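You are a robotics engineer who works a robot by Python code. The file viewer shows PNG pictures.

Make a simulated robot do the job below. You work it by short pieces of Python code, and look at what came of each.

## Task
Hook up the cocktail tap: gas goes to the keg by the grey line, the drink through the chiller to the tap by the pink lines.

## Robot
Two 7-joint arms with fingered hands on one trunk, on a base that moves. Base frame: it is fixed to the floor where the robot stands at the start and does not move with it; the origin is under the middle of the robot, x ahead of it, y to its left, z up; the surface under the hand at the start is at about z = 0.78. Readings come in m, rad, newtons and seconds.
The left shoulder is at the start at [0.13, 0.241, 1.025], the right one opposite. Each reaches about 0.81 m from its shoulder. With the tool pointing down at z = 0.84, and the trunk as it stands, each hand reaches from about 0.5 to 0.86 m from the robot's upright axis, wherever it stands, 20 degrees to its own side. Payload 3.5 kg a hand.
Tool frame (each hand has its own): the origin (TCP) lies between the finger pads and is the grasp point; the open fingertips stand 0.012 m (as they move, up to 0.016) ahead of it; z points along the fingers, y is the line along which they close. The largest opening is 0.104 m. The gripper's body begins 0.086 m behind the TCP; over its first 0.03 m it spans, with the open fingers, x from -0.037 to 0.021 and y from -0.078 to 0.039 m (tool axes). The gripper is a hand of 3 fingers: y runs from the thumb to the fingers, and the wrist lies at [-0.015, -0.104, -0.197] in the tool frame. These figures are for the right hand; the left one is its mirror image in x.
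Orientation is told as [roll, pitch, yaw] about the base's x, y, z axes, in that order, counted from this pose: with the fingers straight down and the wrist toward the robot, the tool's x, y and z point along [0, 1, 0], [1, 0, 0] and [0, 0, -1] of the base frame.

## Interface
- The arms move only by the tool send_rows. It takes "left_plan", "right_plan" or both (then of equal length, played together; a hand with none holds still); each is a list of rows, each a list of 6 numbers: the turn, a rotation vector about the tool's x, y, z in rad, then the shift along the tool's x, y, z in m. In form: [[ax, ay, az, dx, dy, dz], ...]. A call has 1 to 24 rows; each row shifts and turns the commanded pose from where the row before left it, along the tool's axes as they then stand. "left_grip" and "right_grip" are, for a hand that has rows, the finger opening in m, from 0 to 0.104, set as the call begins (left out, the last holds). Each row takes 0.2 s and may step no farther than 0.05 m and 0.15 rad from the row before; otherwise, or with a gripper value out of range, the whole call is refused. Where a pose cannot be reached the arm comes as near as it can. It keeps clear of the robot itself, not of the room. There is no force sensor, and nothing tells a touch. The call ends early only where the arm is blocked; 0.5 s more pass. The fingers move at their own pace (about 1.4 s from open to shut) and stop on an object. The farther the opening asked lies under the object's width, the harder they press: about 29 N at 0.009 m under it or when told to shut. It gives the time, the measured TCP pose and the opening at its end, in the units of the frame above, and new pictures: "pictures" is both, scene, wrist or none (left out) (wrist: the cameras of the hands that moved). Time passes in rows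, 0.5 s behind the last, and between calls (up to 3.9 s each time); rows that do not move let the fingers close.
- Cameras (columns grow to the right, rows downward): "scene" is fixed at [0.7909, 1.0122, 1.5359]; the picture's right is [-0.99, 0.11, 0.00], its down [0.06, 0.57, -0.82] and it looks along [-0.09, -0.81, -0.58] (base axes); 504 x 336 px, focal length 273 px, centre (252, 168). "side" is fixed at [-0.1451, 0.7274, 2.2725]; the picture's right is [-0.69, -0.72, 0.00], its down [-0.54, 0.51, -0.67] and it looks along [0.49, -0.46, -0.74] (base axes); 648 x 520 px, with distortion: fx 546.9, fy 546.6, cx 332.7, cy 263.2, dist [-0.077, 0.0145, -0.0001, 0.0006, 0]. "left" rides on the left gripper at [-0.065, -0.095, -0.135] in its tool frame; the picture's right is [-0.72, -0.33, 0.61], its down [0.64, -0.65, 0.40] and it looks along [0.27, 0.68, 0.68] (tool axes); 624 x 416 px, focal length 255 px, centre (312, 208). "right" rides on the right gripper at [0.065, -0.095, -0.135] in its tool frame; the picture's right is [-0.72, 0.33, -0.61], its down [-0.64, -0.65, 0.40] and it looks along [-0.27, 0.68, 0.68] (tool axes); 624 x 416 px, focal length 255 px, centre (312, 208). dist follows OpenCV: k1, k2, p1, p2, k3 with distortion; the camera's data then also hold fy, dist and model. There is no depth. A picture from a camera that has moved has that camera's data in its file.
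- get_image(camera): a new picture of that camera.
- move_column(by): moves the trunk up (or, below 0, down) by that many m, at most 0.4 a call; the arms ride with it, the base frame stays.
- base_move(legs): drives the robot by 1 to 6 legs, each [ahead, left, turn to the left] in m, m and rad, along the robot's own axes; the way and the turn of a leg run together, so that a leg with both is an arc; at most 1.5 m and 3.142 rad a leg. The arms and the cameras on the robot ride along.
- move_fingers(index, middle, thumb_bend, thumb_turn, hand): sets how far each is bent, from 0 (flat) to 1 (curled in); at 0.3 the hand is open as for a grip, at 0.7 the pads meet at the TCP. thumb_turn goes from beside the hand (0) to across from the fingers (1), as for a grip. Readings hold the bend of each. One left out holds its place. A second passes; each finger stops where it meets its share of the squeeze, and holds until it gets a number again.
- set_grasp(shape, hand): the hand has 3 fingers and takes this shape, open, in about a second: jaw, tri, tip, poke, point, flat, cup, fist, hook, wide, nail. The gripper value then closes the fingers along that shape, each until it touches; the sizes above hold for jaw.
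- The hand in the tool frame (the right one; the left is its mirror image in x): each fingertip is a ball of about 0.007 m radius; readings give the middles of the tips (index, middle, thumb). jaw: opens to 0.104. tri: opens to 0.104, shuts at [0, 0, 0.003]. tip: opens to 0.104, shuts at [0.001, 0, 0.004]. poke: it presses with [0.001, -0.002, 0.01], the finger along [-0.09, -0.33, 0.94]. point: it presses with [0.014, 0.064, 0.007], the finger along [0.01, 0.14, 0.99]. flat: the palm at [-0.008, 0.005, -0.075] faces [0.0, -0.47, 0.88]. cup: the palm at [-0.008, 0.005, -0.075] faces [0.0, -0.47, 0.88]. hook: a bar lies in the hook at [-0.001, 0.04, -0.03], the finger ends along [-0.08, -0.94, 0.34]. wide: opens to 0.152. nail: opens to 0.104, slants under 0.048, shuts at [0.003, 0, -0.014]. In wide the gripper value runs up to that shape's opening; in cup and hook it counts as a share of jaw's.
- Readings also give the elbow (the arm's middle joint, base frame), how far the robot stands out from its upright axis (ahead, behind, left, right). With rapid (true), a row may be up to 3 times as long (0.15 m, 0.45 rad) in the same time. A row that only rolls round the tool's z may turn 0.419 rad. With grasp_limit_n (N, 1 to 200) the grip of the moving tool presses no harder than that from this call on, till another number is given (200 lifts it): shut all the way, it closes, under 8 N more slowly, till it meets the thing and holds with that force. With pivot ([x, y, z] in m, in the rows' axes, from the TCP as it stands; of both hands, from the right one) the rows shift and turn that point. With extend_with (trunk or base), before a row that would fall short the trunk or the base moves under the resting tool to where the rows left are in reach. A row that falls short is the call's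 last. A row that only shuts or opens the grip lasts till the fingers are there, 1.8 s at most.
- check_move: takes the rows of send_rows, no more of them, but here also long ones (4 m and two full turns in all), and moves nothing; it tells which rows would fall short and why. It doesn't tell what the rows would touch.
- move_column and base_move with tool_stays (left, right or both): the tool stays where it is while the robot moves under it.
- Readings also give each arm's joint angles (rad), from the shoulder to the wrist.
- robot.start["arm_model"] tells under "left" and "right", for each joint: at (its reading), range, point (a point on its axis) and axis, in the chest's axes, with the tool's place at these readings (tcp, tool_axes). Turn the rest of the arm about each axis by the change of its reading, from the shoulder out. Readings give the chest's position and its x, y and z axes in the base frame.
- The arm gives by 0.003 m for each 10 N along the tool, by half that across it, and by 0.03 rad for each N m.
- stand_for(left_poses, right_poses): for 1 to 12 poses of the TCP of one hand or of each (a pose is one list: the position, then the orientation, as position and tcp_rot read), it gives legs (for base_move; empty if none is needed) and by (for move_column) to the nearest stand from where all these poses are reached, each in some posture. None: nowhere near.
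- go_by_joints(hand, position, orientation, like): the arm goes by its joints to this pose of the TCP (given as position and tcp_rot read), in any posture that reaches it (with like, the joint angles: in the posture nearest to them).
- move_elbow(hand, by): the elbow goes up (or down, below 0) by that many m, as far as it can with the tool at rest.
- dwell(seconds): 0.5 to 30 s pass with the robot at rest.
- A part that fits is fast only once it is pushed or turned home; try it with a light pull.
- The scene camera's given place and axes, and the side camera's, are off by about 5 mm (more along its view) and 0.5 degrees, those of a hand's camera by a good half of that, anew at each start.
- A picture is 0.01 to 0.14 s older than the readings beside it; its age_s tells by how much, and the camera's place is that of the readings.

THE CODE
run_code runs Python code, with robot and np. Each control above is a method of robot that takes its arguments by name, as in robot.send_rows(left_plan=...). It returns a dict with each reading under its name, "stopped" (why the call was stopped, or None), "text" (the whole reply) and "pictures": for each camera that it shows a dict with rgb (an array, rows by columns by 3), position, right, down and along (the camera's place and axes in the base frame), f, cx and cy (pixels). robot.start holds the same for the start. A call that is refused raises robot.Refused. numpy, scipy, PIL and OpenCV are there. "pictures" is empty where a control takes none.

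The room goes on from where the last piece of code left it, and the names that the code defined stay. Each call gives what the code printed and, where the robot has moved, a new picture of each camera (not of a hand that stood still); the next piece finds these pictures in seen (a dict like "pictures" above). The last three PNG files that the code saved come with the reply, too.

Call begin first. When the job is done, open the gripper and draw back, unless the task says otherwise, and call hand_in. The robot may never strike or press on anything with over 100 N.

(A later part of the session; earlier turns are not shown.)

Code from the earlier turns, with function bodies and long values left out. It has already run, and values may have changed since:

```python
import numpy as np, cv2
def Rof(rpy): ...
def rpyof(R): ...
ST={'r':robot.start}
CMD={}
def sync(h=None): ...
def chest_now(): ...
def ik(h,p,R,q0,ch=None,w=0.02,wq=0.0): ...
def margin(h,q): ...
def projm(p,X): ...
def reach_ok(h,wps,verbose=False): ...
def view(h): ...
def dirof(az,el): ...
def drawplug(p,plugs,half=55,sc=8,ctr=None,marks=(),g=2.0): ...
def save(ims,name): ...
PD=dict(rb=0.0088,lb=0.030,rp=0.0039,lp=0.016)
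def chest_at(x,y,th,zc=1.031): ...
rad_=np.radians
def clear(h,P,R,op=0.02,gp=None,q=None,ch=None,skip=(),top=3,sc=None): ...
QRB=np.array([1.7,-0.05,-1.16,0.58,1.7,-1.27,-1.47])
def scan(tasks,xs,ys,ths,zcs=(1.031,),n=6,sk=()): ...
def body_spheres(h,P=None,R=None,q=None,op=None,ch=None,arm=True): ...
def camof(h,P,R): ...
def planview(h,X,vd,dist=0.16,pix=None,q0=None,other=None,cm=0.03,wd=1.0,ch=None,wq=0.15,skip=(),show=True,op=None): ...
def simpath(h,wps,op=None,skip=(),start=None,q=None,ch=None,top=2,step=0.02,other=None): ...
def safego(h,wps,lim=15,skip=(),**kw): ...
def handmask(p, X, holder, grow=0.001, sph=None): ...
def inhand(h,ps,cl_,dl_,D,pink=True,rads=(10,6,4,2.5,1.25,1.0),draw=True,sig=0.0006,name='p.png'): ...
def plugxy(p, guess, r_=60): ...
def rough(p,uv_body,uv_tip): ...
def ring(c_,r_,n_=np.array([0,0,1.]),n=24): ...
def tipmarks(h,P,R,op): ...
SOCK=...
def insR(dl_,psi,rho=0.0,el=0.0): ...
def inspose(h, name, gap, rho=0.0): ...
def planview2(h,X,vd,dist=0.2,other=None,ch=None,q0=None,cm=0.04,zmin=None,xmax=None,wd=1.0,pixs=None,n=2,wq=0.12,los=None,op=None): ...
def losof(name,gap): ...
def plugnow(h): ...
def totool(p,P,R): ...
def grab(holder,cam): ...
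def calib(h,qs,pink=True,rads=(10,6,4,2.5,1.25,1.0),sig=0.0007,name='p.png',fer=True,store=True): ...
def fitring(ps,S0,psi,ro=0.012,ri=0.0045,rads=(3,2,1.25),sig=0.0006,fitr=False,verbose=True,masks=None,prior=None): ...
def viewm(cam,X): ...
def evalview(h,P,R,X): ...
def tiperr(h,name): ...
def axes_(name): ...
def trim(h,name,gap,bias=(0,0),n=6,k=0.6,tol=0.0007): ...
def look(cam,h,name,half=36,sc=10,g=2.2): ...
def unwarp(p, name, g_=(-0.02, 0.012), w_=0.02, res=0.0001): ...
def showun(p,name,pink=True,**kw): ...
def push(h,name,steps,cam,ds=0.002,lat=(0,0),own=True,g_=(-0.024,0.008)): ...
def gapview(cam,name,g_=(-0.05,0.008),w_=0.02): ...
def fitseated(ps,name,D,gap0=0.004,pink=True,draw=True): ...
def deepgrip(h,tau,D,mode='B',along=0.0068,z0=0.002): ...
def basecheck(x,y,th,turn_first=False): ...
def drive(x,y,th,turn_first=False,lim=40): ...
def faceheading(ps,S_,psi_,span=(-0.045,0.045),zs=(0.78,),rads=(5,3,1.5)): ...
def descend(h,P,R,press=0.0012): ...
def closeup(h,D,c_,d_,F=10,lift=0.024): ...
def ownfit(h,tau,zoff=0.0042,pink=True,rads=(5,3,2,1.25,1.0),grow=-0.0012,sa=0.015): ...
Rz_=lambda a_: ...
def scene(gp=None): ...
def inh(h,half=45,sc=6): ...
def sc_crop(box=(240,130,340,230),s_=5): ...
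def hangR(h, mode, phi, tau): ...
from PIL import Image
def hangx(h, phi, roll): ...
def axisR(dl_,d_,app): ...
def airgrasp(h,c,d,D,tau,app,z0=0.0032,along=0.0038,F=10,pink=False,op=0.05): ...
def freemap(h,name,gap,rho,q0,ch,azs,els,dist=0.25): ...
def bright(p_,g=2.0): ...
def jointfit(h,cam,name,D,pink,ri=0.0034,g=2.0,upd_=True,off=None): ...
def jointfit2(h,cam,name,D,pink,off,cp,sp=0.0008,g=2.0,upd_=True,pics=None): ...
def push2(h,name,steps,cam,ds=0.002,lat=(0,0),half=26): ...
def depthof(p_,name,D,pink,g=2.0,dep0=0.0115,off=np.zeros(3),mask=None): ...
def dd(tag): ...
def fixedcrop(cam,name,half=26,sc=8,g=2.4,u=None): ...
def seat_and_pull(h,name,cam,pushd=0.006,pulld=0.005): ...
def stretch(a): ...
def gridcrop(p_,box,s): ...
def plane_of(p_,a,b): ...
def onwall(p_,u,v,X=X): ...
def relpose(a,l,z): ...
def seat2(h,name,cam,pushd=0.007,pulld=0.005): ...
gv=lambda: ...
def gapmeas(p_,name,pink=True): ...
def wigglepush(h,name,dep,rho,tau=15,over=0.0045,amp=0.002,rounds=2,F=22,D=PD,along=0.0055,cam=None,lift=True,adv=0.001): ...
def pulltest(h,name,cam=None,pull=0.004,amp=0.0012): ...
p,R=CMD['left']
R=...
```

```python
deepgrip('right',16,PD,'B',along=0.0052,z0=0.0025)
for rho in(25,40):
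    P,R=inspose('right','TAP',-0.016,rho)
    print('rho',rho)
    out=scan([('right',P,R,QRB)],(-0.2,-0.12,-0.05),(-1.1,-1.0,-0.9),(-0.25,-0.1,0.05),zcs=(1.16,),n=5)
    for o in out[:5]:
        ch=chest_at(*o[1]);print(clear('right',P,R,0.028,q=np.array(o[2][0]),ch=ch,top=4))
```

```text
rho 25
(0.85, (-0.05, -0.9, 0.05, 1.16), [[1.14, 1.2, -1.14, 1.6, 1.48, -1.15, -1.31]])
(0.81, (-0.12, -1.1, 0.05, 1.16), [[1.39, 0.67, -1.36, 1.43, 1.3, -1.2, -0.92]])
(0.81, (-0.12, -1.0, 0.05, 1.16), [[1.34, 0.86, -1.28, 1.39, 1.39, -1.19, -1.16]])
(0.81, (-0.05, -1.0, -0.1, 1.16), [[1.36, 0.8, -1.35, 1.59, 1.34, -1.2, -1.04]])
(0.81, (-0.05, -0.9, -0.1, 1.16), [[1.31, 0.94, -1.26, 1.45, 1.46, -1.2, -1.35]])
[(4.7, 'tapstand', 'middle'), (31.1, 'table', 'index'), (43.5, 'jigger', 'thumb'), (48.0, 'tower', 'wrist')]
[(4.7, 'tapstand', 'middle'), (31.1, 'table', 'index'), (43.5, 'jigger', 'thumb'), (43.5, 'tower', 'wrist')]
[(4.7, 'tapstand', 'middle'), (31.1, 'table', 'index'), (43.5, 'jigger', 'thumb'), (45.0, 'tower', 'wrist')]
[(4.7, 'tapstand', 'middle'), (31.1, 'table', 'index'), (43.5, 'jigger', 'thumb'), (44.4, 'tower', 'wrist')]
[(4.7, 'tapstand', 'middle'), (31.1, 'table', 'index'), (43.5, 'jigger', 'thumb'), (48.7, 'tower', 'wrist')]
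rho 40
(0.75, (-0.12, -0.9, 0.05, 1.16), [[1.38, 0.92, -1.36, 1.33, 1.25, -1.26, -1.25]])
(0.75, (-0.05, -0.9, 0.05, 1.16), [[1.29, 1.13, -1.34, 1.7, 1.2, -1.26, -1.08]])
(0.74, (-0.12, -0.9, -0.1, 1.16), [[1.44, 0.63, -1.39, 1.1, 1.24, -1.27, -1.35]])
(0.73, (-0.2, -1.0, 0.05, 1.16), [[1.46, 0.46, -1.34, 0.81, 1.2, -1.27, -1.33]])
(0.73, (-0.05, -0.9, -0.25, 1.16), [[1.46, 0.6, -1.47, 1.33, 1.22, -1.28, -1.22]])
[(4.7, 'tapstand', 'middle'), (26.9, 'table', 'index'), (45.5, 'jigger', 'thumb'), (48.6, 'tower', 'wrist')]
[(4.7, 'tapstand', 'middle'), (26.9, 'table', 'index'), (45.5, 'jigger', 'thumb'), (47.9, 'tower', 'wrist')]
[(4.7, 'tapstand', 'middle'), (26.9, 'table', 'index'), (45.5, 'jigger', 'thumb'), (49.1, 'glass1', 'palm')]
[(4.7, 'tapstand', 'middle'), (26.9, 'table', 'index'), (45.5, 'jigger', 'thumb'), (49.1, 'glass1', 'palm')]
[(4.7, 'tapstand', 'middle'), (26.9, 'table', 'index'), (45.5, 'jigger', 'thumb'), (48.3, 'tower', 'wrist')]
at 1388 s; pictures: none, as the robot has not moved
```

```python
chT=chest_at(-0.10,-0.97,-0.05,1.16)
deepgrip('right',16,PD,'B',along=0.0052,z0=0.0025)
P,R=inspose('right','TAP',-0.016,28)
qT,e_,_=ik('right',P,R,QRB,chT);print(np.round(qT,2),e_,margin('right',qT).min(),clear('right',P,R,0.028,q=qT,ch=chT,top=5))
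O_=body_spheres('right',P,R,qT,0.02,chT)
S_,psi_=SOCK['TAP'];X=S_-0.005*dirof(psi_,0)
los=[S_-0.002*dirof(psi_,0)+[0,0.005,0.003],S_-0.005*dirof(psi_,0)+[0,0.006,0.002]]
for az,el in((-75,-35),(-60,-30),(-80,-20)):
    vs=planview2('left',X,dirof(rad_(az),rad_(el)),dist=0.19,other=O_,ch=chT,los=los,n=2,cm=0.035)
```

```text
[ 1.38  0.77 -1.33  1.36  1.36 -1.22 -1.2 ] 3.963888082691266e-06 0.7897529165754489 [(4.7, 'tapstand', 'middle'), (30.2, 'table', 'index'), (43.8, 'jigger', 'thumb'), (45.8, 'tower', 'wrist'), (55.4, 'lid', 'thumb')]
view left P [ 0.566 -1.229  0.955] rpy [ 0.9  -0.47 -1.66] q [ 1.44 -0.25 -1.51  0.66  1.41 -0.02 -0.91] pix [519. 118.] dist 0.230 az/el [-71. -29.] cost 2.31 occ [1 1] [(41.3, 'tower', 'middle'), (48.7, 'glass1', 'camera')] other 35
view left P [ 0.557 -1.219  0.92 ] rpy [-0.49 -0.71 -0.49] q [ 1.32 -0.22 -1.4   0.62  1.64  0.05 -0.15] pix [513. 322.] dist 0.240 az/el [-64. -37.] cost 2.42 occ [1 1] [(33.8, 'glass1', 'thumb'), (35.6, 'chiller', 'wrist')] other 56
view left P [ 0.565 -1.227  0.94 ] rpy [ 0.87 -0.56 -1.6 ] q [ 1.3  -0.27 -1.27  0.65  1.08 -0.01 -0.81] pix [517. 126.] dist 0.217 az/el [-69. -25.] cost 2.32 occ [1 1] [(34.7, 'glass1', 'camera'), (49.1, 'tower', 'middle')] other 34
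view left P [ 0.555 -1.189  0.918] rpy [ 0.86 -0.15 -1.43] q [ 1.45 -0.23 -1.52  0.86  0.44 -0.55 -0.  ] pix [404.  81.] dist 0.245 az/el [-64. -28.] cost 2.41 occ [1 1] [(34.0, 'glass1', 'thumb'), (53.9, 'tapstand', 'index')] other 32
view left P [ 0.543 -1.212  0.966] rpy [ 1.15 -0.51 -1.87] q [ 1.3  -0.09 -1.39  0.95  1.25  0.1  -1.09] pix [517. 116.] dist 0.243 az/el [-72. -21.] cost 2.34 occ [1 1] [(33.9, 'glass1', 'camera'), (42.6, 'chiller', 'wrist')] other 35
view left P [ 0.568 -1.204  0.92 ] rpy [ 1.01 -0.19 -1.74] q [ 1.42 -0.21 -1.51  0.72  1.03 -0.17 -0.82] pix [397.  87.] dist 0.247 az/el [-76. -22.] cost 2.38 occ [1 1] [(33.3, 'glass1', 'camera'), (48.2, 'tapstand', 'index')] other 34
at 1388 s; pictures: none, as the robot has not moved
```

```python
p,R=CMD['left'];safego('left',[(p+[-0.02,0.03,0.10],R)],lim=20)
drive(-0.10,-0.97,-0.05)
sync();print(ST['r']['robot x, y, heading'],ST['r']['chest position'])
deepgrip('right',16,PD,'B',along=0.0052,z0=0.0025)
P,R=inspose('right','TAP',-0.012,28)
p,Rc=CMD['right']
wps=[(np.array([0.45,-1.22,1.03]),R),(P-0.10*R[:,2]-[0.02,0,0],R)]
simpath('right',wps);print(reach_ok('right',wps))
```

```text
seg 0 ikerr 0.0000 margin 0.71 q [ 1.8   0.79 -1.34  1.8   1.91 -1.06 -0.76] [(57.2, 'chiller', 'middle'), (190.7, 'table', 'thumb')] other 144
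left at [ 0.3979 -0.8439  1.0646] [0.312, -0.093, -1.921] meas-cmd mm [ 2.8 -0.4 -1.7] rot [-0.002  0.001 -0.   ] open 0.0275 bend [0.59, 0.59, 0.59, 1.0] elb [0.2914, -0.4639, 1.1741] q [1.806, 0.791, -1.36, 1.789, 1.916, -1.054, -0.773] t 1389.5
base path [(12, 'tower'), (91, 'chiller'), (134, 'sidewall')]
NOT DRIVEN
[-0.1184, -0.8044, -0.253] [-0.0616, -0.8224, 1.1593]
 seg 0 ikerr 0.0001 margin 0.42 q [ 1.8   0.47 -1.29  0.91  1.55 -1.59 -1.51] [(81.7, 'tower', 'thumb'), (108.4, 'chiller', 'index'), (133.9, 'glass1', 'index')] other 181
 seg 1 ikerr 0.0000 margin 0.45 q [ 1.58  0.63 -1.33  1.08  1.52 -1.39 -1.54] [(55.4, 'jigger', 'thumb'), (63.0, 'glass1', 'middle'), (83.2, 'tower', 'thumb')] other 263
True
at 1389 s; pictures: scene, left, side
```

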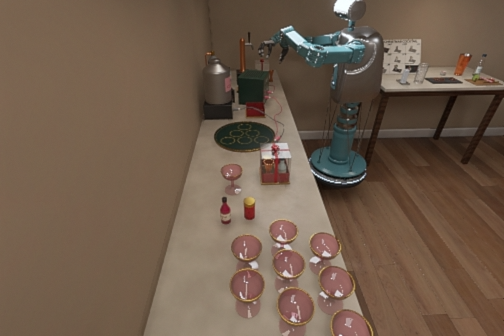

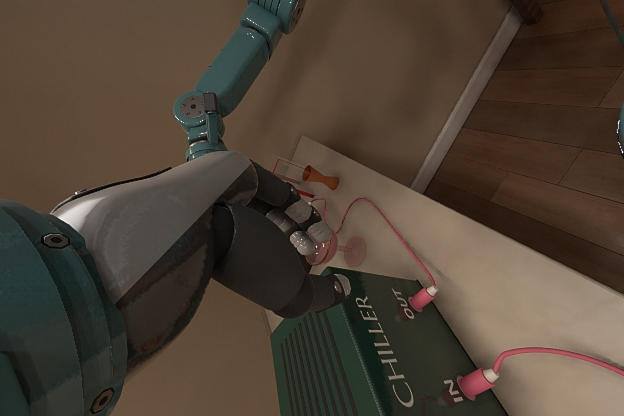

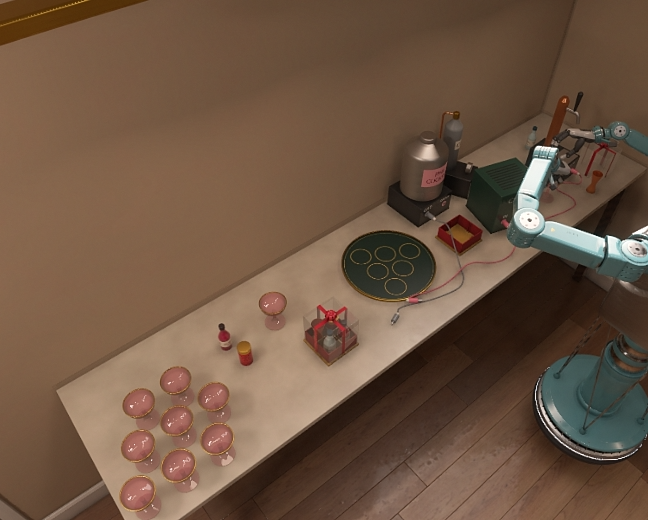

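```python
p,R=CMD['right'];safego('right',[(p+[-0.06,0.0,0.02],R)],lim=20)
if drive(-0.10,-0.97,-0.05,turn_first=True):
    sync();print(ST['r']['robot x, y, heading'],ST['r']['chest position'])
    deepgrip('right',16,PD,'B',along=0.0052,z0=0.0025)
    P,R=inspose('right','TAP',-0.012,28)
    wps=[(np.array([0.44,-1.23,1.03]),R),(P-0.10*R[:,2]-[0.02,0,0],R)]
    simpath('right',wps);print(reach_ok('right',wps))
```

```text
seg 0 ikerr 0.0001 margin 0.80 q [ 1.36  0.83 -1.    1.72  1.68 -0.69  0.16] [(111.8, 'chiller', 'middle'), (153.4, 'tower', 'flange'), (163.6, 'glass1', 'thumb')] other 148
right at [ 0.4195 -1.0526  1.069 ] [0.528, -0.476, 0.296] meas-cmd mm [-1.8 -3.4 -1.8] rot [-0.001  0.002  0.001] open 0.028 bend [0.6, 0.6, 0.59, 1.0] elb [0.0442, -1.3129, 1.09] q [1.372, 0.841, -1.023, 1.707, 1.703, -0.677, 0.143] t 1390.4
base path [(84, 'chiller'), (84, 'tower'), (148, 'sidewall')]
t 1393.4 stopped None base [-0.0962, -0.9738, -0.054] trunk [-0.254, 0.5]
  left [0.4204, -0.9061, 1.0643] [0.311, -0.091, -1.717] open 0.0275 elb [0.2395, -0.5551, 1.1749] q [1.803, 0.789, -1.361, 1.787, 1.915, -1.052, -0.777]
  right [0.4836, -1.1025, 1.0693] [0.529, -0.472, 0.503] open 0.028 elb [0.1694, -1.4351, 1.0961] q [1.37, 0.84, -1.021, 1.703, 1.709, -0.681, 0.138]
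[-0.0962, -0.9738, -0.054] [-0.0368, -0.9762, 1.1595]
 seg 0 ikerr 0.0001 margin 0.42 q [ 1.76  0.73 -1.29  1.63  1.55 -1.58 -0.86] [(61.4, 'tower', 'flange'), (139.8, 'glass1', 'index'), (149.7, 'sidewall', 'elbow')] other 152
 seg 1 ikerr 0.0000 margin 0.46 q [ 1.56  0.86 -1.39  1.75  1.41 -1.36 -0.89] [(55.4, 'jigger', 'thumb'), (63.0, 'glass1', 'middle'), (87.7, 'tower', 'thumb')] other 205
True
at 1393 s; pictures: scene, right, left, side
```

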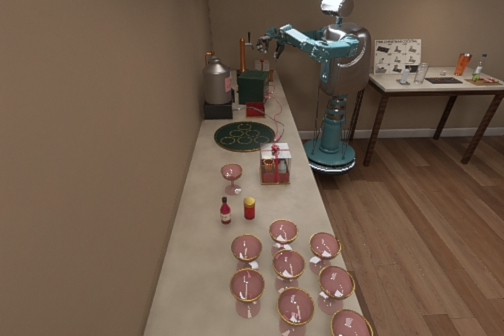

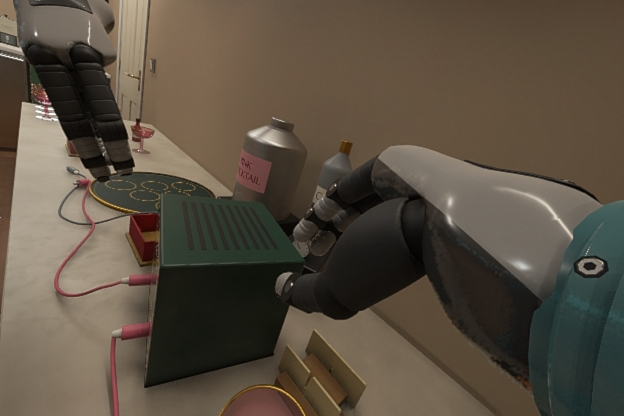

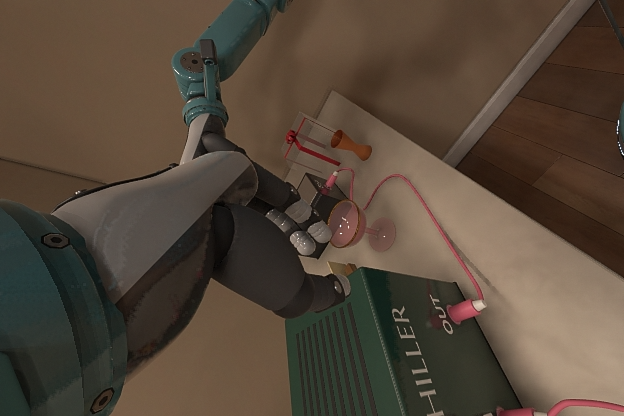

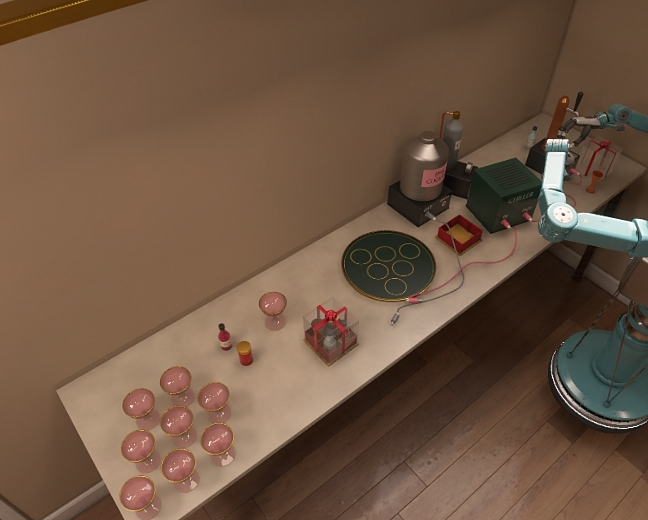

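```python
ps=seen['side'];sc=scene()
g=np.mgrid[0.35:0.75:0.006,-1.45:-1.15:0.006,0.88:1.35:0.006].reshape(3,-1).T
dd=sc['tower'](g);g=g[np.abs(dd)<0.002]
im=cv2.resize(ps['rgb'][60:220,500:648],None,fx=6,fy=6,interpolation=cv2.INTER_CUBIC)
U=projm(ps,g);im2=im.copy()
for u in U[::3]: cv2.circle(im2,(int((u[0]-500+.5)*6),int((u[1]-60+.5)*6)),1,(0,255,0),-1)
Image.fromarray(np.hstack([im,im2])).save('a.png')
```

```text
at 1393 s; pictures: a.png
```

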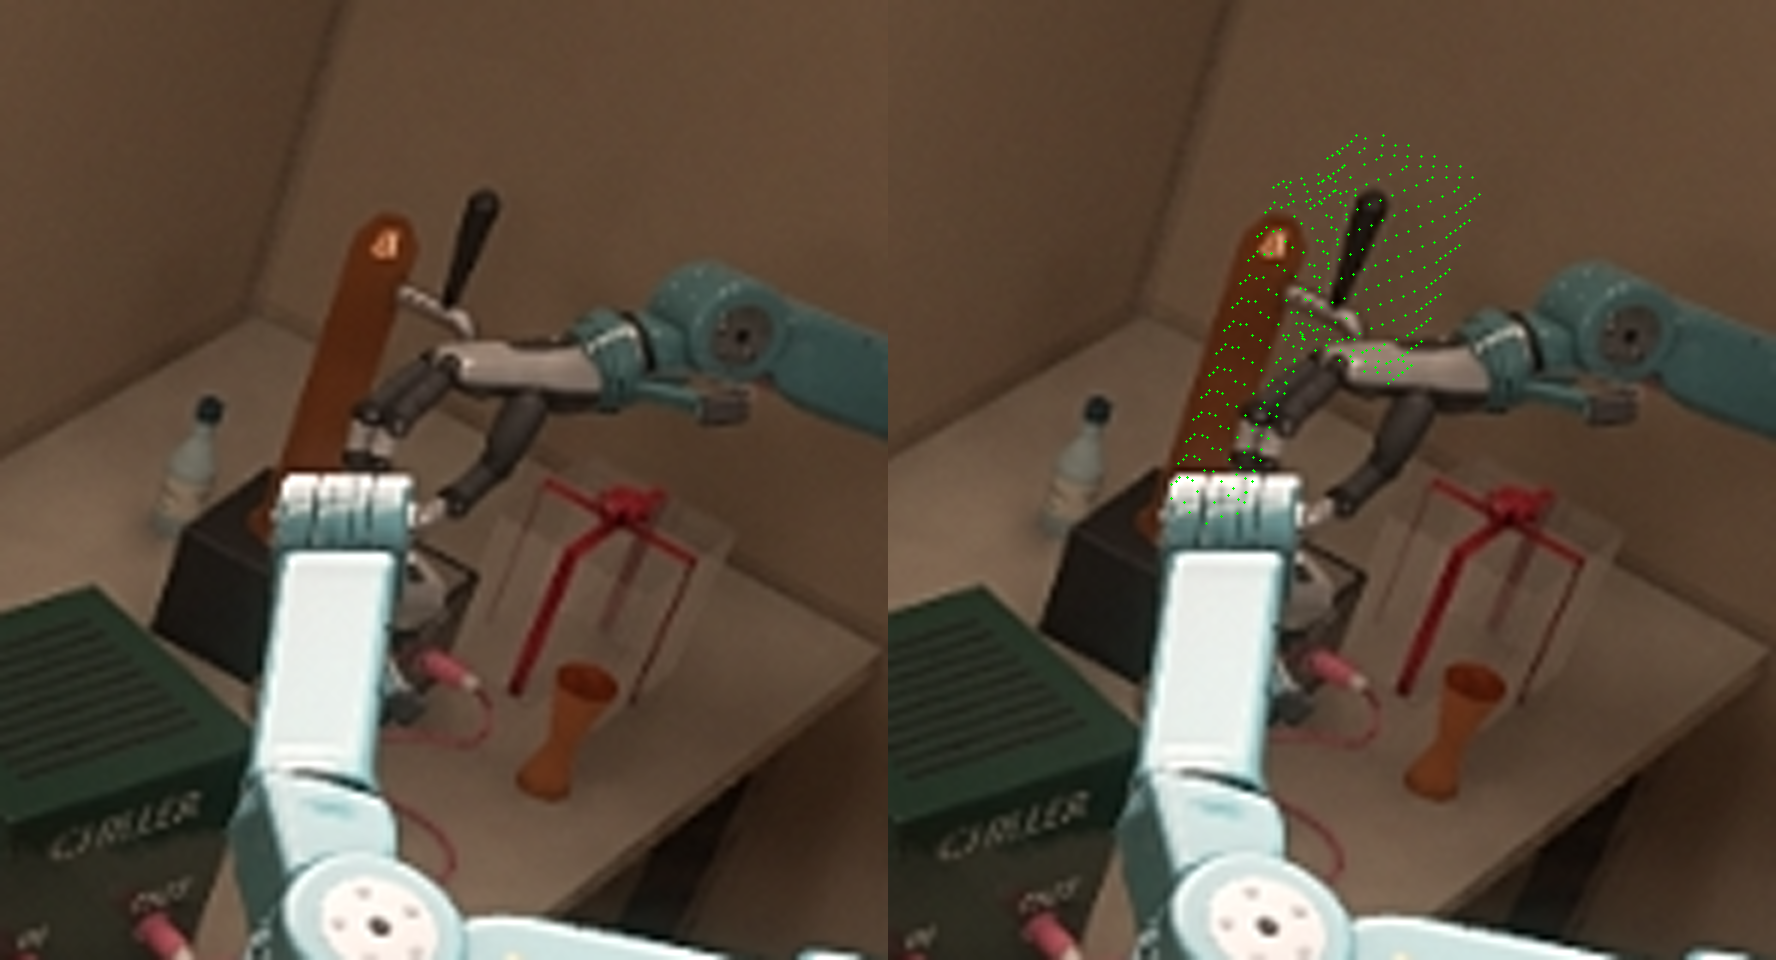

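```python
deepgrip('right',16,PD,'B',along=0.0052,z0=0.0025)
P,R=inspose('right','TAP',-0.012,28)
wps=[(np.array([0.42,-1.22,1.01]),R),(P-0.10*R[:,2]-[0.02,0,0],R),(P-0.045*R[:,2]-[0.003,0,0],R)]
if safego('right',wps,lim=15):
    po=view('right');S_,psi_=SOCK['TAP'];e_=dirof(psi_,0)
    c0=S_-(0.031-0.0115)*e_
    save([drawplug(po,[(c0,e_,PD)],half=45,sc=8,g=2.0,marks=[ring(S_,0.012,e_)])],'a.png')
```

```text
seg 0 ikerr 0.0001 margin 0.45 q [ 1.72  0.77 -1.3   1.75  1.52 -1.55 -0.78] [(69.4, 'tower', 'flange'), (121.7, 'glass1', 'middle'), (149.1, 'sidewall', 'elbow')] other 152
 seg 1 ikerr 0.0000 margin 0.49 q [ 1.55  0.86 -1.38  1.75  1.41 -1.36 -0.89] [(55.4, 'jigger', 'thumb'), (63.0, 'glass1', 'middle'), (106.9, 'tower', 'wrist')] other 199
 seg 2 ikerr 0.0000 margin 0.67 q [ 1.48  0.82 -1.41  1.55  1.39 -1.26 -1.04] [(24.6, 'tapstand', 'middle'), (40.4, 'jigger', 'thumb')] other 261
right at [ 0.4595 -1.2834  0.8713] [-0.279, 0.488, 1.554] meas-cmd mm [ 3.3 -1.8  1.2] rot [0.001 0.    0.001] open 0.028 bend [0.6, 0.6, 0.59, 1.0] elb [0.1803, -1.4284, 1.0992] q [1.457, 0.815, -1.367, 1.531, 1.379, -1.278, -1.059] t 1398.2
at 1398 s; pictures: scene, right, side, a.png
```

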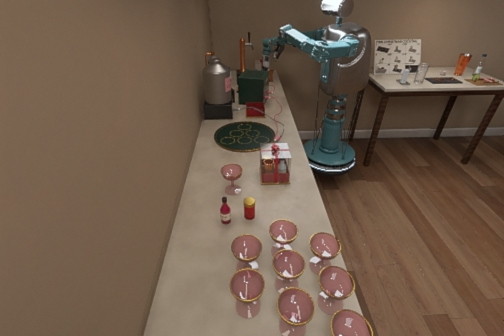

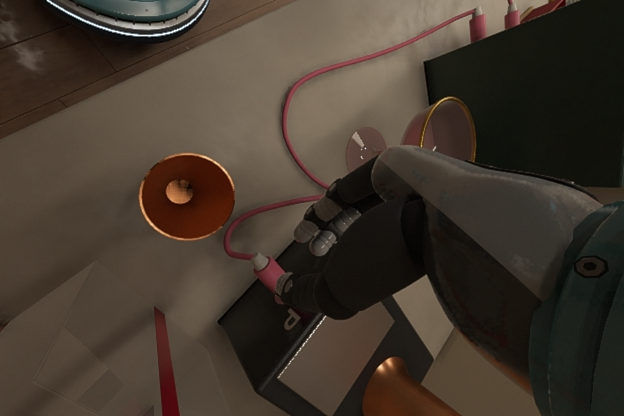

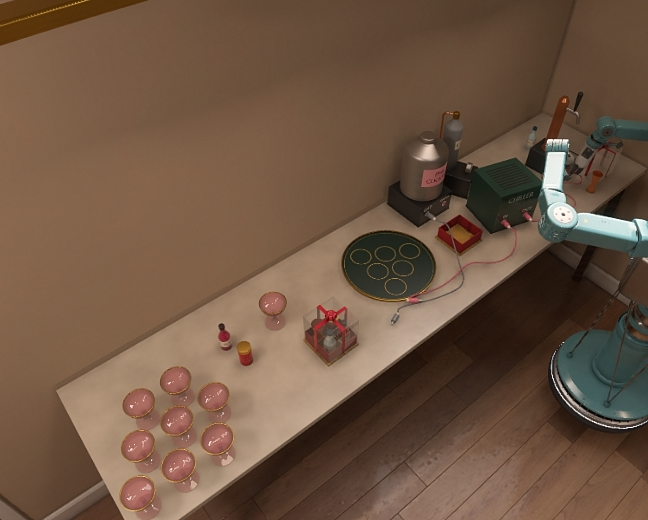

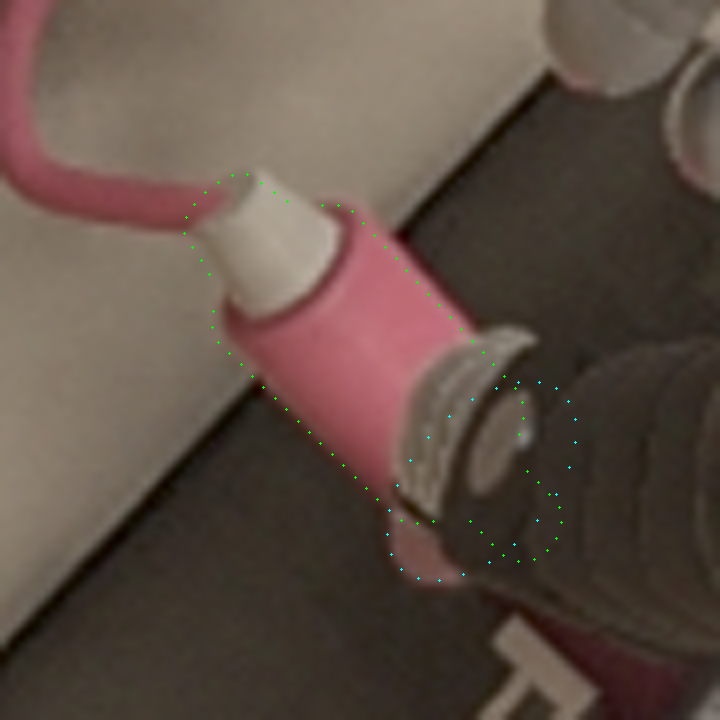

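```python
deepgrip('right',16,PD,'B',along=0.0052,z0=0.0025)
P,R=inspose('right','TAP',-0.016,28)
qT,_,_=ik('right',P,R,ST['r']['right_joint angles'])
O_=np.r_[body_spheres('right'),body_spheres('right',P,R,qT,0.02,chest_now())]
X=S_-0.005*e_
for az,el in((-80,-35),(-85,-22)):
    vs=planview2('left',X,dirof(rad_(az),rad_(el)),dist=0.25,other=O_,los=los,n=3,cm=0.055)
```

```text
view left P [ 0.573 -1.205  0.966] rpy [ 0.78 -0.45 -1.64] q [ 1.49 -0.14 -1.48  0.78  1.58 -0.17 -0.99] pix [516. 118.] dist 0.266 az/el [-76. -32.] cost 2.11 occ [1 1] [(54.9, 'tower', 'middle'), (70.6, 'chiller', 'forearm')] other 54
view left P [ 0.576 -1.176  0.93 ] rpy [ 0.75 -0.11 -1.63] q [ 1.54 -0.19 -1.51  0.7   1.35 -0.45 -0.88] pix [399.  84.] dist 0.284 az/el [-78. -31.] cost 2.21 occ [1 1] [(54.6, 'glass1', 'thumb'), (72.2, 'tapstand', 'index')] other 53
view left P [ 0.541 -1.205  0.946] rpy [ 0.28 -0.54 -1.45] q [ 1.45 -0.19 -1.27  0.62  1.96 -0.5  -1.17] pix [464. 218.] dist 0.290 az/el [-74. -35.] cost 2.28 occ [1 1] [(54.0, 'glass1', 'thumb'), (57.8, 'chiller', 'wrist')] other 54
view left P [ 0.565 -1.196  0.969] rpy [ 0.9  -0.49 -1.72] q [ 1.46 -0.05 -1.51  0.93  1.19 -0.05 -0.66] pix [516. 111.] dist 0.269 az/el [-76. -28.] cost 2.22 occ [1 1] [(53.1, 'chiller', 'forearm'), (65.7, 'glass1', 'camera')] other 55
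view left P [ 0.569 -1.162  0.939] rpy [ 0.98 -0.18 -1.75] q [ 1.45  0.   -1.49  1.03  0.86 -0.27 -0.6 ] pix [399.  77.] dist 0.294 az/el [-78. -23.] cost 2.26 occ [1 1] [(53.6, 'chiller', 'forearm'), (54.6, 'glass1', 'thumb')] other 53
view left P [ 0.444 -1.163  1.005] rpy [ 0.76 -0.83 -1.88] q [ 1.16  0.25 -1.2   1.54  1.78 -0.15 -1.25] pix [512. 304.] dist 0.353 az/el [-62. -24.] cost 2.46 occ [1 0] [(51.6, 'chiller', 'wrist'), (98.5, 'glass1', 'thumb')] other 50
at 1398 s; pictures: none, as the robot has not moved
```

```python
Pv=np.array([0.565,-1.196,0.972]);Rv=Rof([0.9,-0.49,-1.72])
wps=[(np.array([0.46,-1.08,1.07]),Rv),(Pv,Rv)]
if safego('left',wps,lim=35):
    im=gapview('left','TAP',g_=(-0.05,0.006),w_=0.016)
    save([im,drawplug(gapview.last,[(c0,e_,PD)],half=28,sc=10,g=2.0,marks=[ring(S_,0.012,e_)])],'a.png')
```

```text
seg 0 ikerr 0.0002 margin 0.57 q [ 1.38  0.45 -1.2   1.91  0.6  -0.58 -0.08] [(86.2, 'chiller', 'thumb'), (169.5, 'glass1', 'thumb')] other 126
 seg 1 ikerr 0.0002 margin 0.36 q [ 1.49 -0.05 -1.56  0.94  0.75 -0.03 -0.17] [(56.4, 'chiller', 'forearm'), (64.6, 'tower', 'middle'), (120.1, 'glass1', 'thumb')] other 56
left at [ 0.5629 -1.1959  0.9729] [0.897, -0.487, -1.723] meas-cmd mm [-2.1  0.1  0.9] rot [ 0.003  0.002 -0.004] open 0.0275 bend [0.59, 0.59, 0.59, 1.0] elb [0.2833, -0.7913, 1.0835] q [1.494, -0.044, -1.566, 0.951, 0.691, -0.038, -0.101] t 1401.1
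at 1401 s; pictures: scene, left, side, a.png
```

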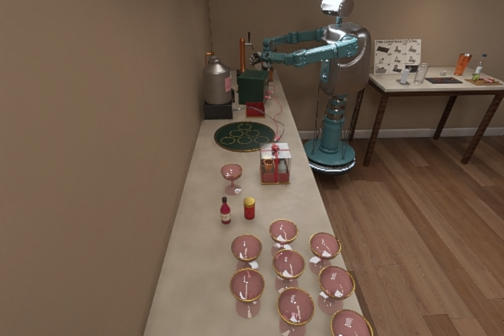

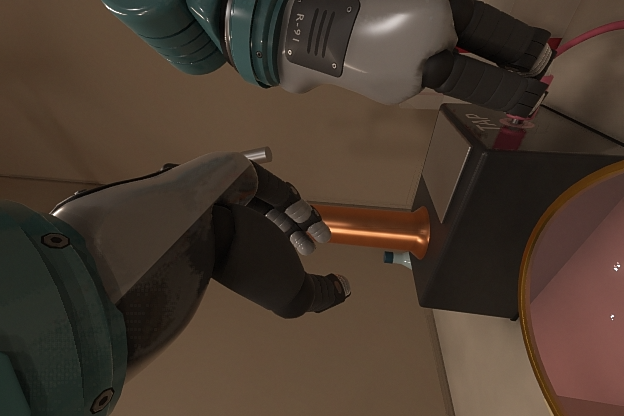

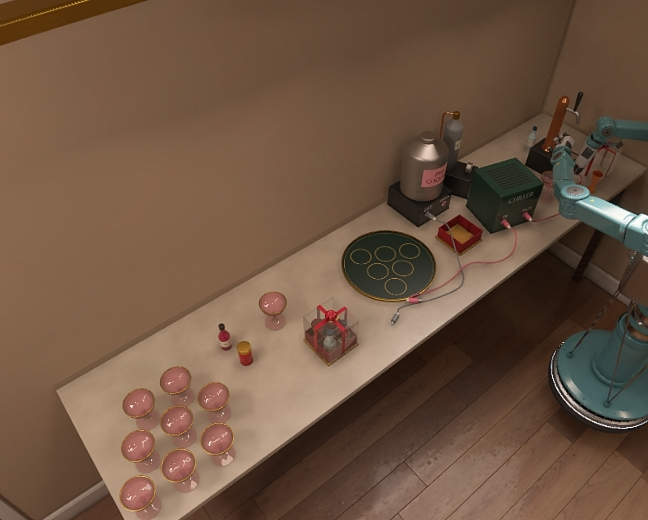

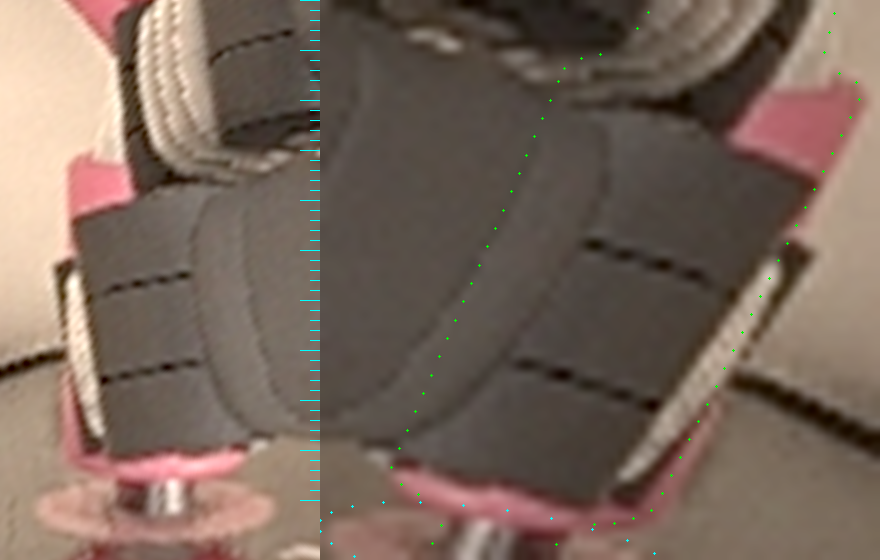

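```python
wigglepush('right','TAP',0.012,28,tau=16,over=0.0042,amp=0.002,rounds=4,F=22,D=PD,along=0.0052,cam='left',lift=True,adv=0.0007)
```

```text
err mm [-2.7  1.8 -1. ] ang [-0.  -0.1]
  err mm [ 0.4  0.2 -0.5] ang [ 0. -0.]
  err mm [ 1.6 -0.2 -1.3] ang [-0.  -0.1]
  err mm [-0.1  0.7  1.4] ang [ 0. -0.]
right at [ 0.4713 -1.3015  0.833 ] [-0.279, 0.488, 1.554] meas-cmd mm [ 0.4  1.1 -0.3] rot [ 0.    -0.     0.001] open 0.012 bend [0.67, 0.66, 0.64, 1.0] elb [0.1817, -1.421, 1.0828] q [1.391, 0.789, -1.37, 1.403, 1.368, -1.201, -1.164] t 1405.6
  tips [[0.0069, 0.0121, 0.0047], [-0.011, 0.0129, 0.0041], [0.0008, -0.0132, 0.0024]]
cmd-meas [ 4.  -1.   1.3] hand [11.8  0.6 -0.1] [ 7.4 -9.6  1. ]
cmd-meas [ 2.4 -1.1  0.6] hand [14.1  0.6  0.6] [ 7.4 -9.6  1. ]
cmd-meas [ 2.7 -0.7  0.7] hand [14.6  0.2  0.5] [ 7.4 -9.6  1. ]
cmd-meas [ 4.5 -0.9  1. ] hand [13.4  0.5  0.2] [ 7.  -9.6  1. ]
right at [ 0.4725 -1.3014  0.8347] [-0.28, 0.488, 1.554] meas-cmd mm [-0.2  1.2  1.4] rot [ 0.    -0.001  0.001] open 0.0292 bend [0.59, 0.59, 0.59, 1.0] elb [0.1809, -1.4221, 1.0912] q [1.407, 0.787, -1.386, 1.398, 1.379, -1.199, -1.164] t 1416.3
  tips [[0.0068, 0.0221, 0.004], [-0.011, 0.0205, 0.0035], [0.0, -0.022, 0.0026]]
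at 1418 s; pictures: scene, right, side, a.png
```

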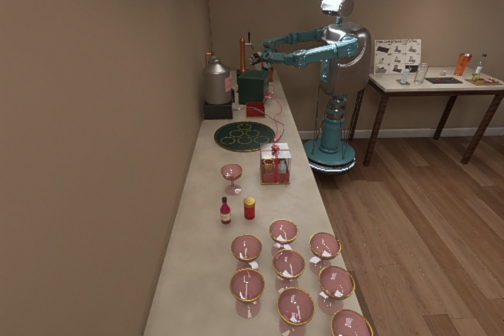

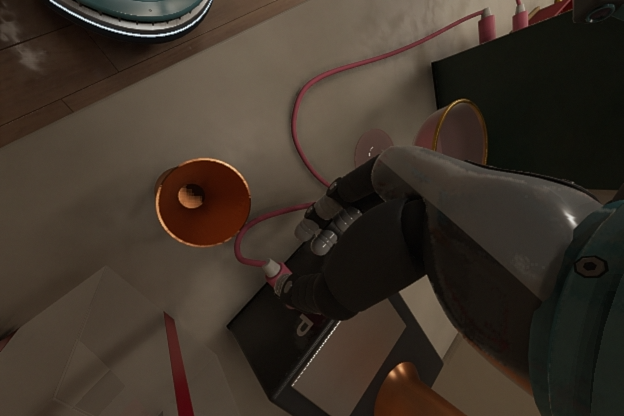

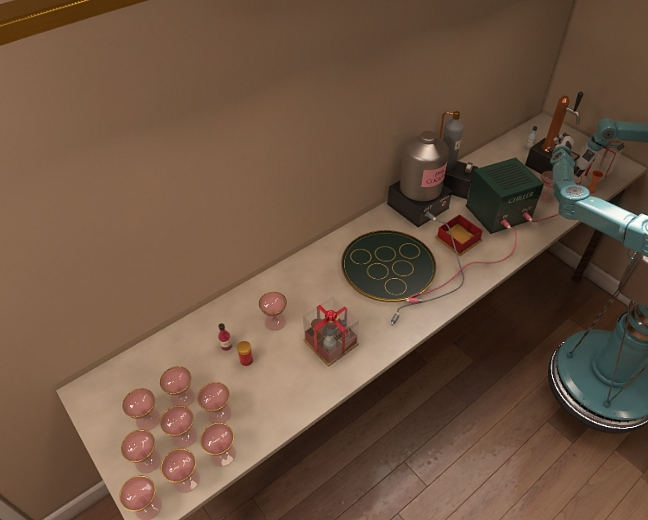

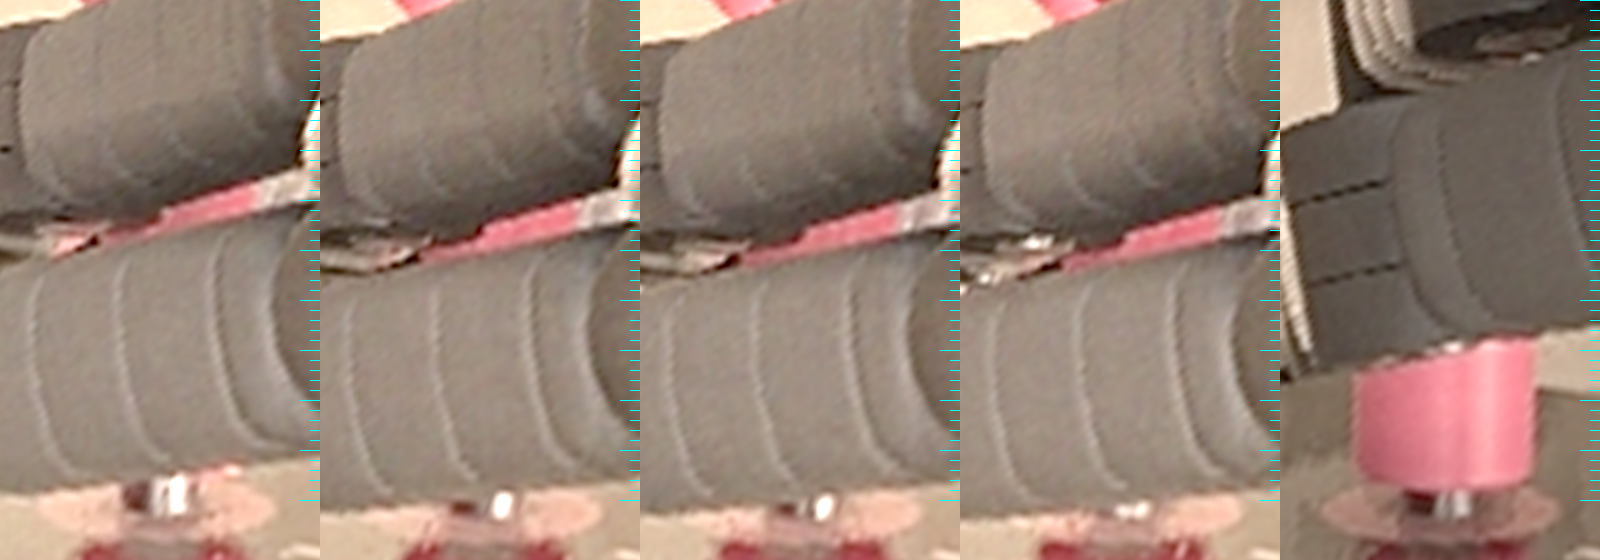

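```python
wigglepush('right','TAP',0.013,28,tau=16,over=0.005,amp=0.002,rounds=5,F=22,D=PD,along=0.0052,cam='left',lift=True,adv=0.0008)
```

```text
err mm [-1.3  1.4 -2. ] ang [ 0.  -0.1]
  err mm [-0.7 -0.4  0.9] ang [0.1 0. ]
right at [ 0.4731 -1.3013  0.8321] [-0.28, 0.488, 1.554] meas-cmd mm [ 0.5  1.3 -0.4] rot [ 0.    -0.001  0.001] open 0.0141 bend [0.67, 0.66, 0.64, 1.0] elb [0.1805, -1.4206, 1.0857] q [1.393, 0.784, -1.372, 1.395, 1.37, -1.201, -1.166] t 1420.7
  tips [[0.0065, 0.0126, 0.0037], [-0.0114, 0.0137, 0.0043], [-0.0001, -0.0148, 0.0034]]
cmd-meas [ 3.5 -0.5  0.8] hand [14.8  0.2 -0.5] [  5.7 -11.2   1.2]
cmd-meas [ 4.  -0.9  1.8] hand [15.1  0.5 -1.5] [ 5.6 -9.7  0.1]
cmd-meas [ 3.9 -1.7  1.3] hand [16.   1.4 -0.9] [ 6.  -9.7 -0.1]
cmd-meas [ 4.4 -1.   1.2] hand [16.3  0.6 -0.8] [ 7.5 -9.7 -0.1]
cmd-meas [ 3.5 -1.7  2.2] hand [18.   1.2 -1.9] [ 6.2 -9.7 -0.1]
right at [ 0.4772 -1.3009  0.8331] [-0.279, 0.489, 1.553] meas-cmd mm [-0.1  1.8  0.6] rot [-0.001 -0.    -0.   ] open 0.0277 bend [0.6, 0.59, 0.59, 1.0] elb [0.1856, -1.4173, 1.0832] q [1.41, 0.771, -1.384, 1.367, 1.382, -1.199, -1.18] t 1433.9
  tips [[0.0063, 0.0217, 0.0038], [-0.0112, 0.0214, 0.004], [-0.0004, -0.022, 0.0031]]
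at 1435 s; pictures: scene, right, side, a.png
```

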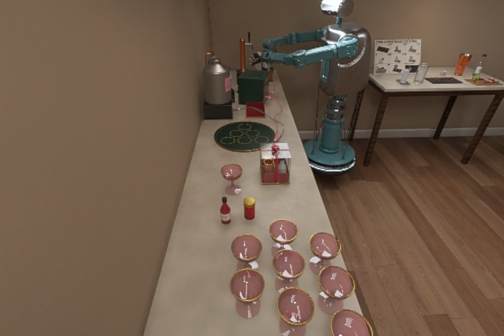

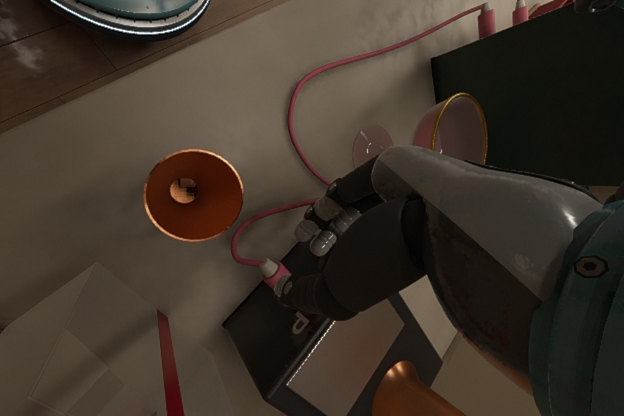

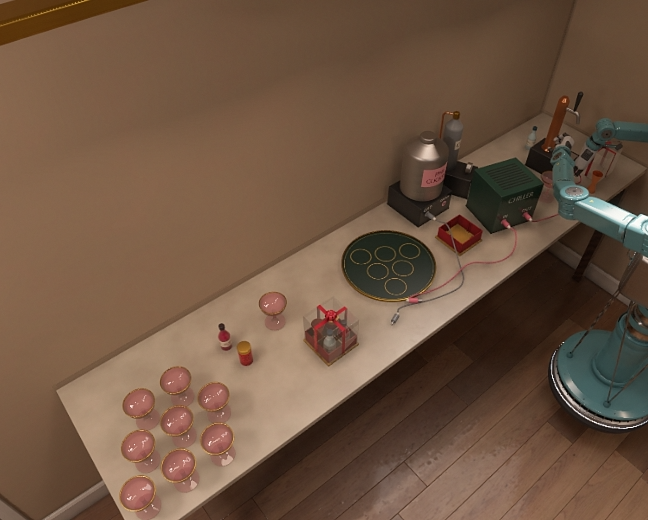

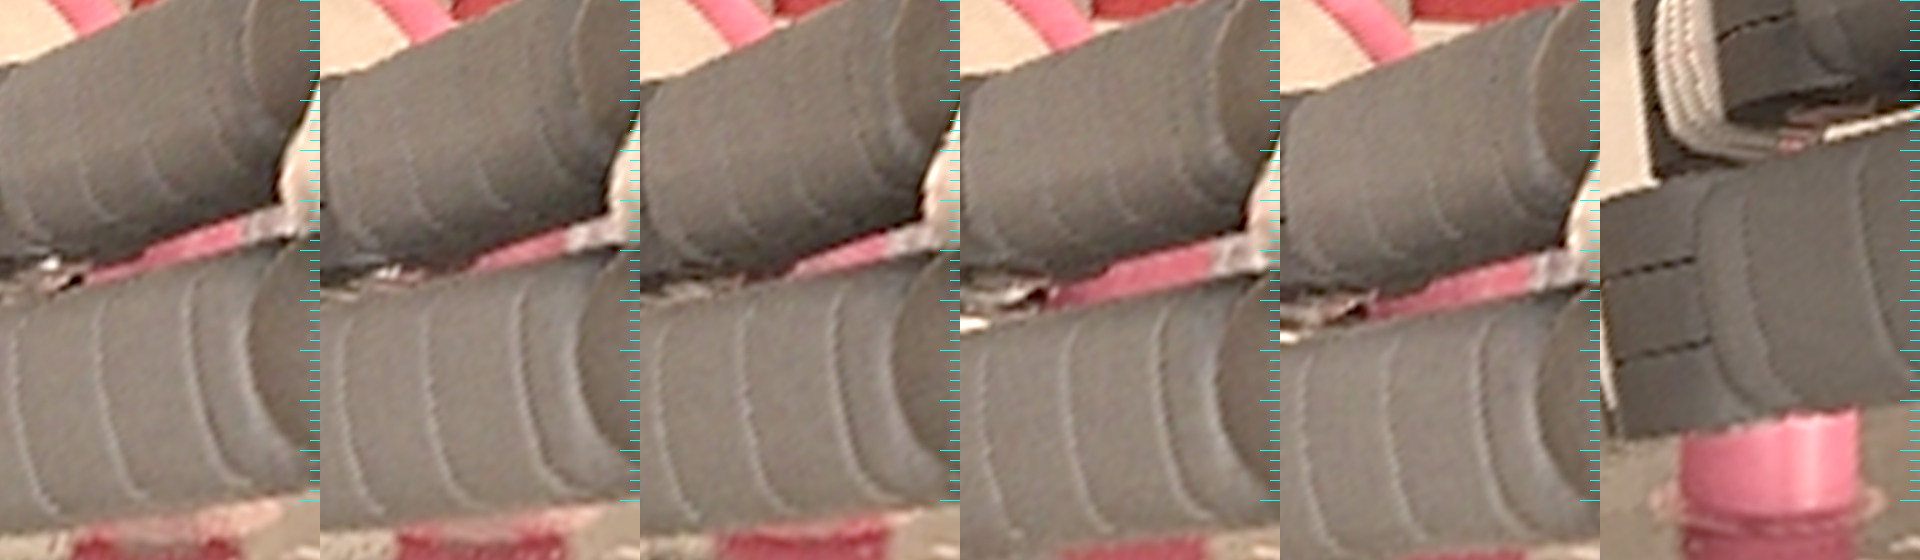

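```python
im0=gapview('left','TAP',g_=(-0.02,0.012),w_=0.016)
wigglepush('right','TAP',0.016,28,tau=16,over=0.004,amp=0.002,rounds=2,F=22,D=PD,along=0.0052,cam=None,lift=False,adv=0.0005)
pulltest('right','TAP')
im1=gapview('left','TAP',g_=(-0.02,0.012),w_=0.016)
save([cv2.resize(i,None,fx=2,fy=2) for i in(im0,im1)],'a.png')
```

```text
err mm [-0.8  1.9  0.4] ang [-0.1 -0.1]
  err mm [-0.6  1.5  0.2] ang [-0. -0.]
  err mm [ 1.  -2.6 -1. ] ang [-0. -0.]
right at [ 0.4757 -1.3032  0.8311] [-0.278, 0.489, 1.555] meas-cmd mm [-0.1  0.5 -0.6] rot [-0.     0.001  0.001] open 0.0115 bend [0.67, 0.65, 0.64, 1.0] elb [0.1836, -1.4205, 1.0801] q [1.398, 0.777, -1.37, 1.375, 1.377, -1.203, -1.182] t 1439.0
  tips [[0.0061, 0.0128, 0.0041], [-0.0116, 0.0132, 0.0048], [0.0, -0.0144, 0.0023]]
cmd-meas [ 3.6 -0.2  0.7] hand [17.  -1.2 -1.1] [  7.2 -11.6   0.9]
cmd-meas [ 2.7 -1.   1.7] hand [18.4 -0.5 -2.1] [  6.4 -10.    0.9]
pull: cmd-meas [-2.1 -2.7  1.7] hand [16.4  1.1 -1.8]
right at [ 0.4754 -1.304   0.8297] [-0.28, 0.488, 1.554] meas-cmd mm [-0.3 -0.3 -2. ] rot [ 0.001 -0.001  0.001] open 0.0296 bend [0.59, 0.59, 0.58, 1.0] elb [0.1816, -1.421, 1.0843] q [1.408, 0.782, -1.389, 1.381, 1.384, -1.194, -1.176] t 1447.7
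  tips [[0.006, 0.0198, 0.0035], [-0.0115, 0.0227, 0.004], [-0.0018, -0.0221, 0.0026]]
at 1449 s; pictures: scene, side, a.png
```

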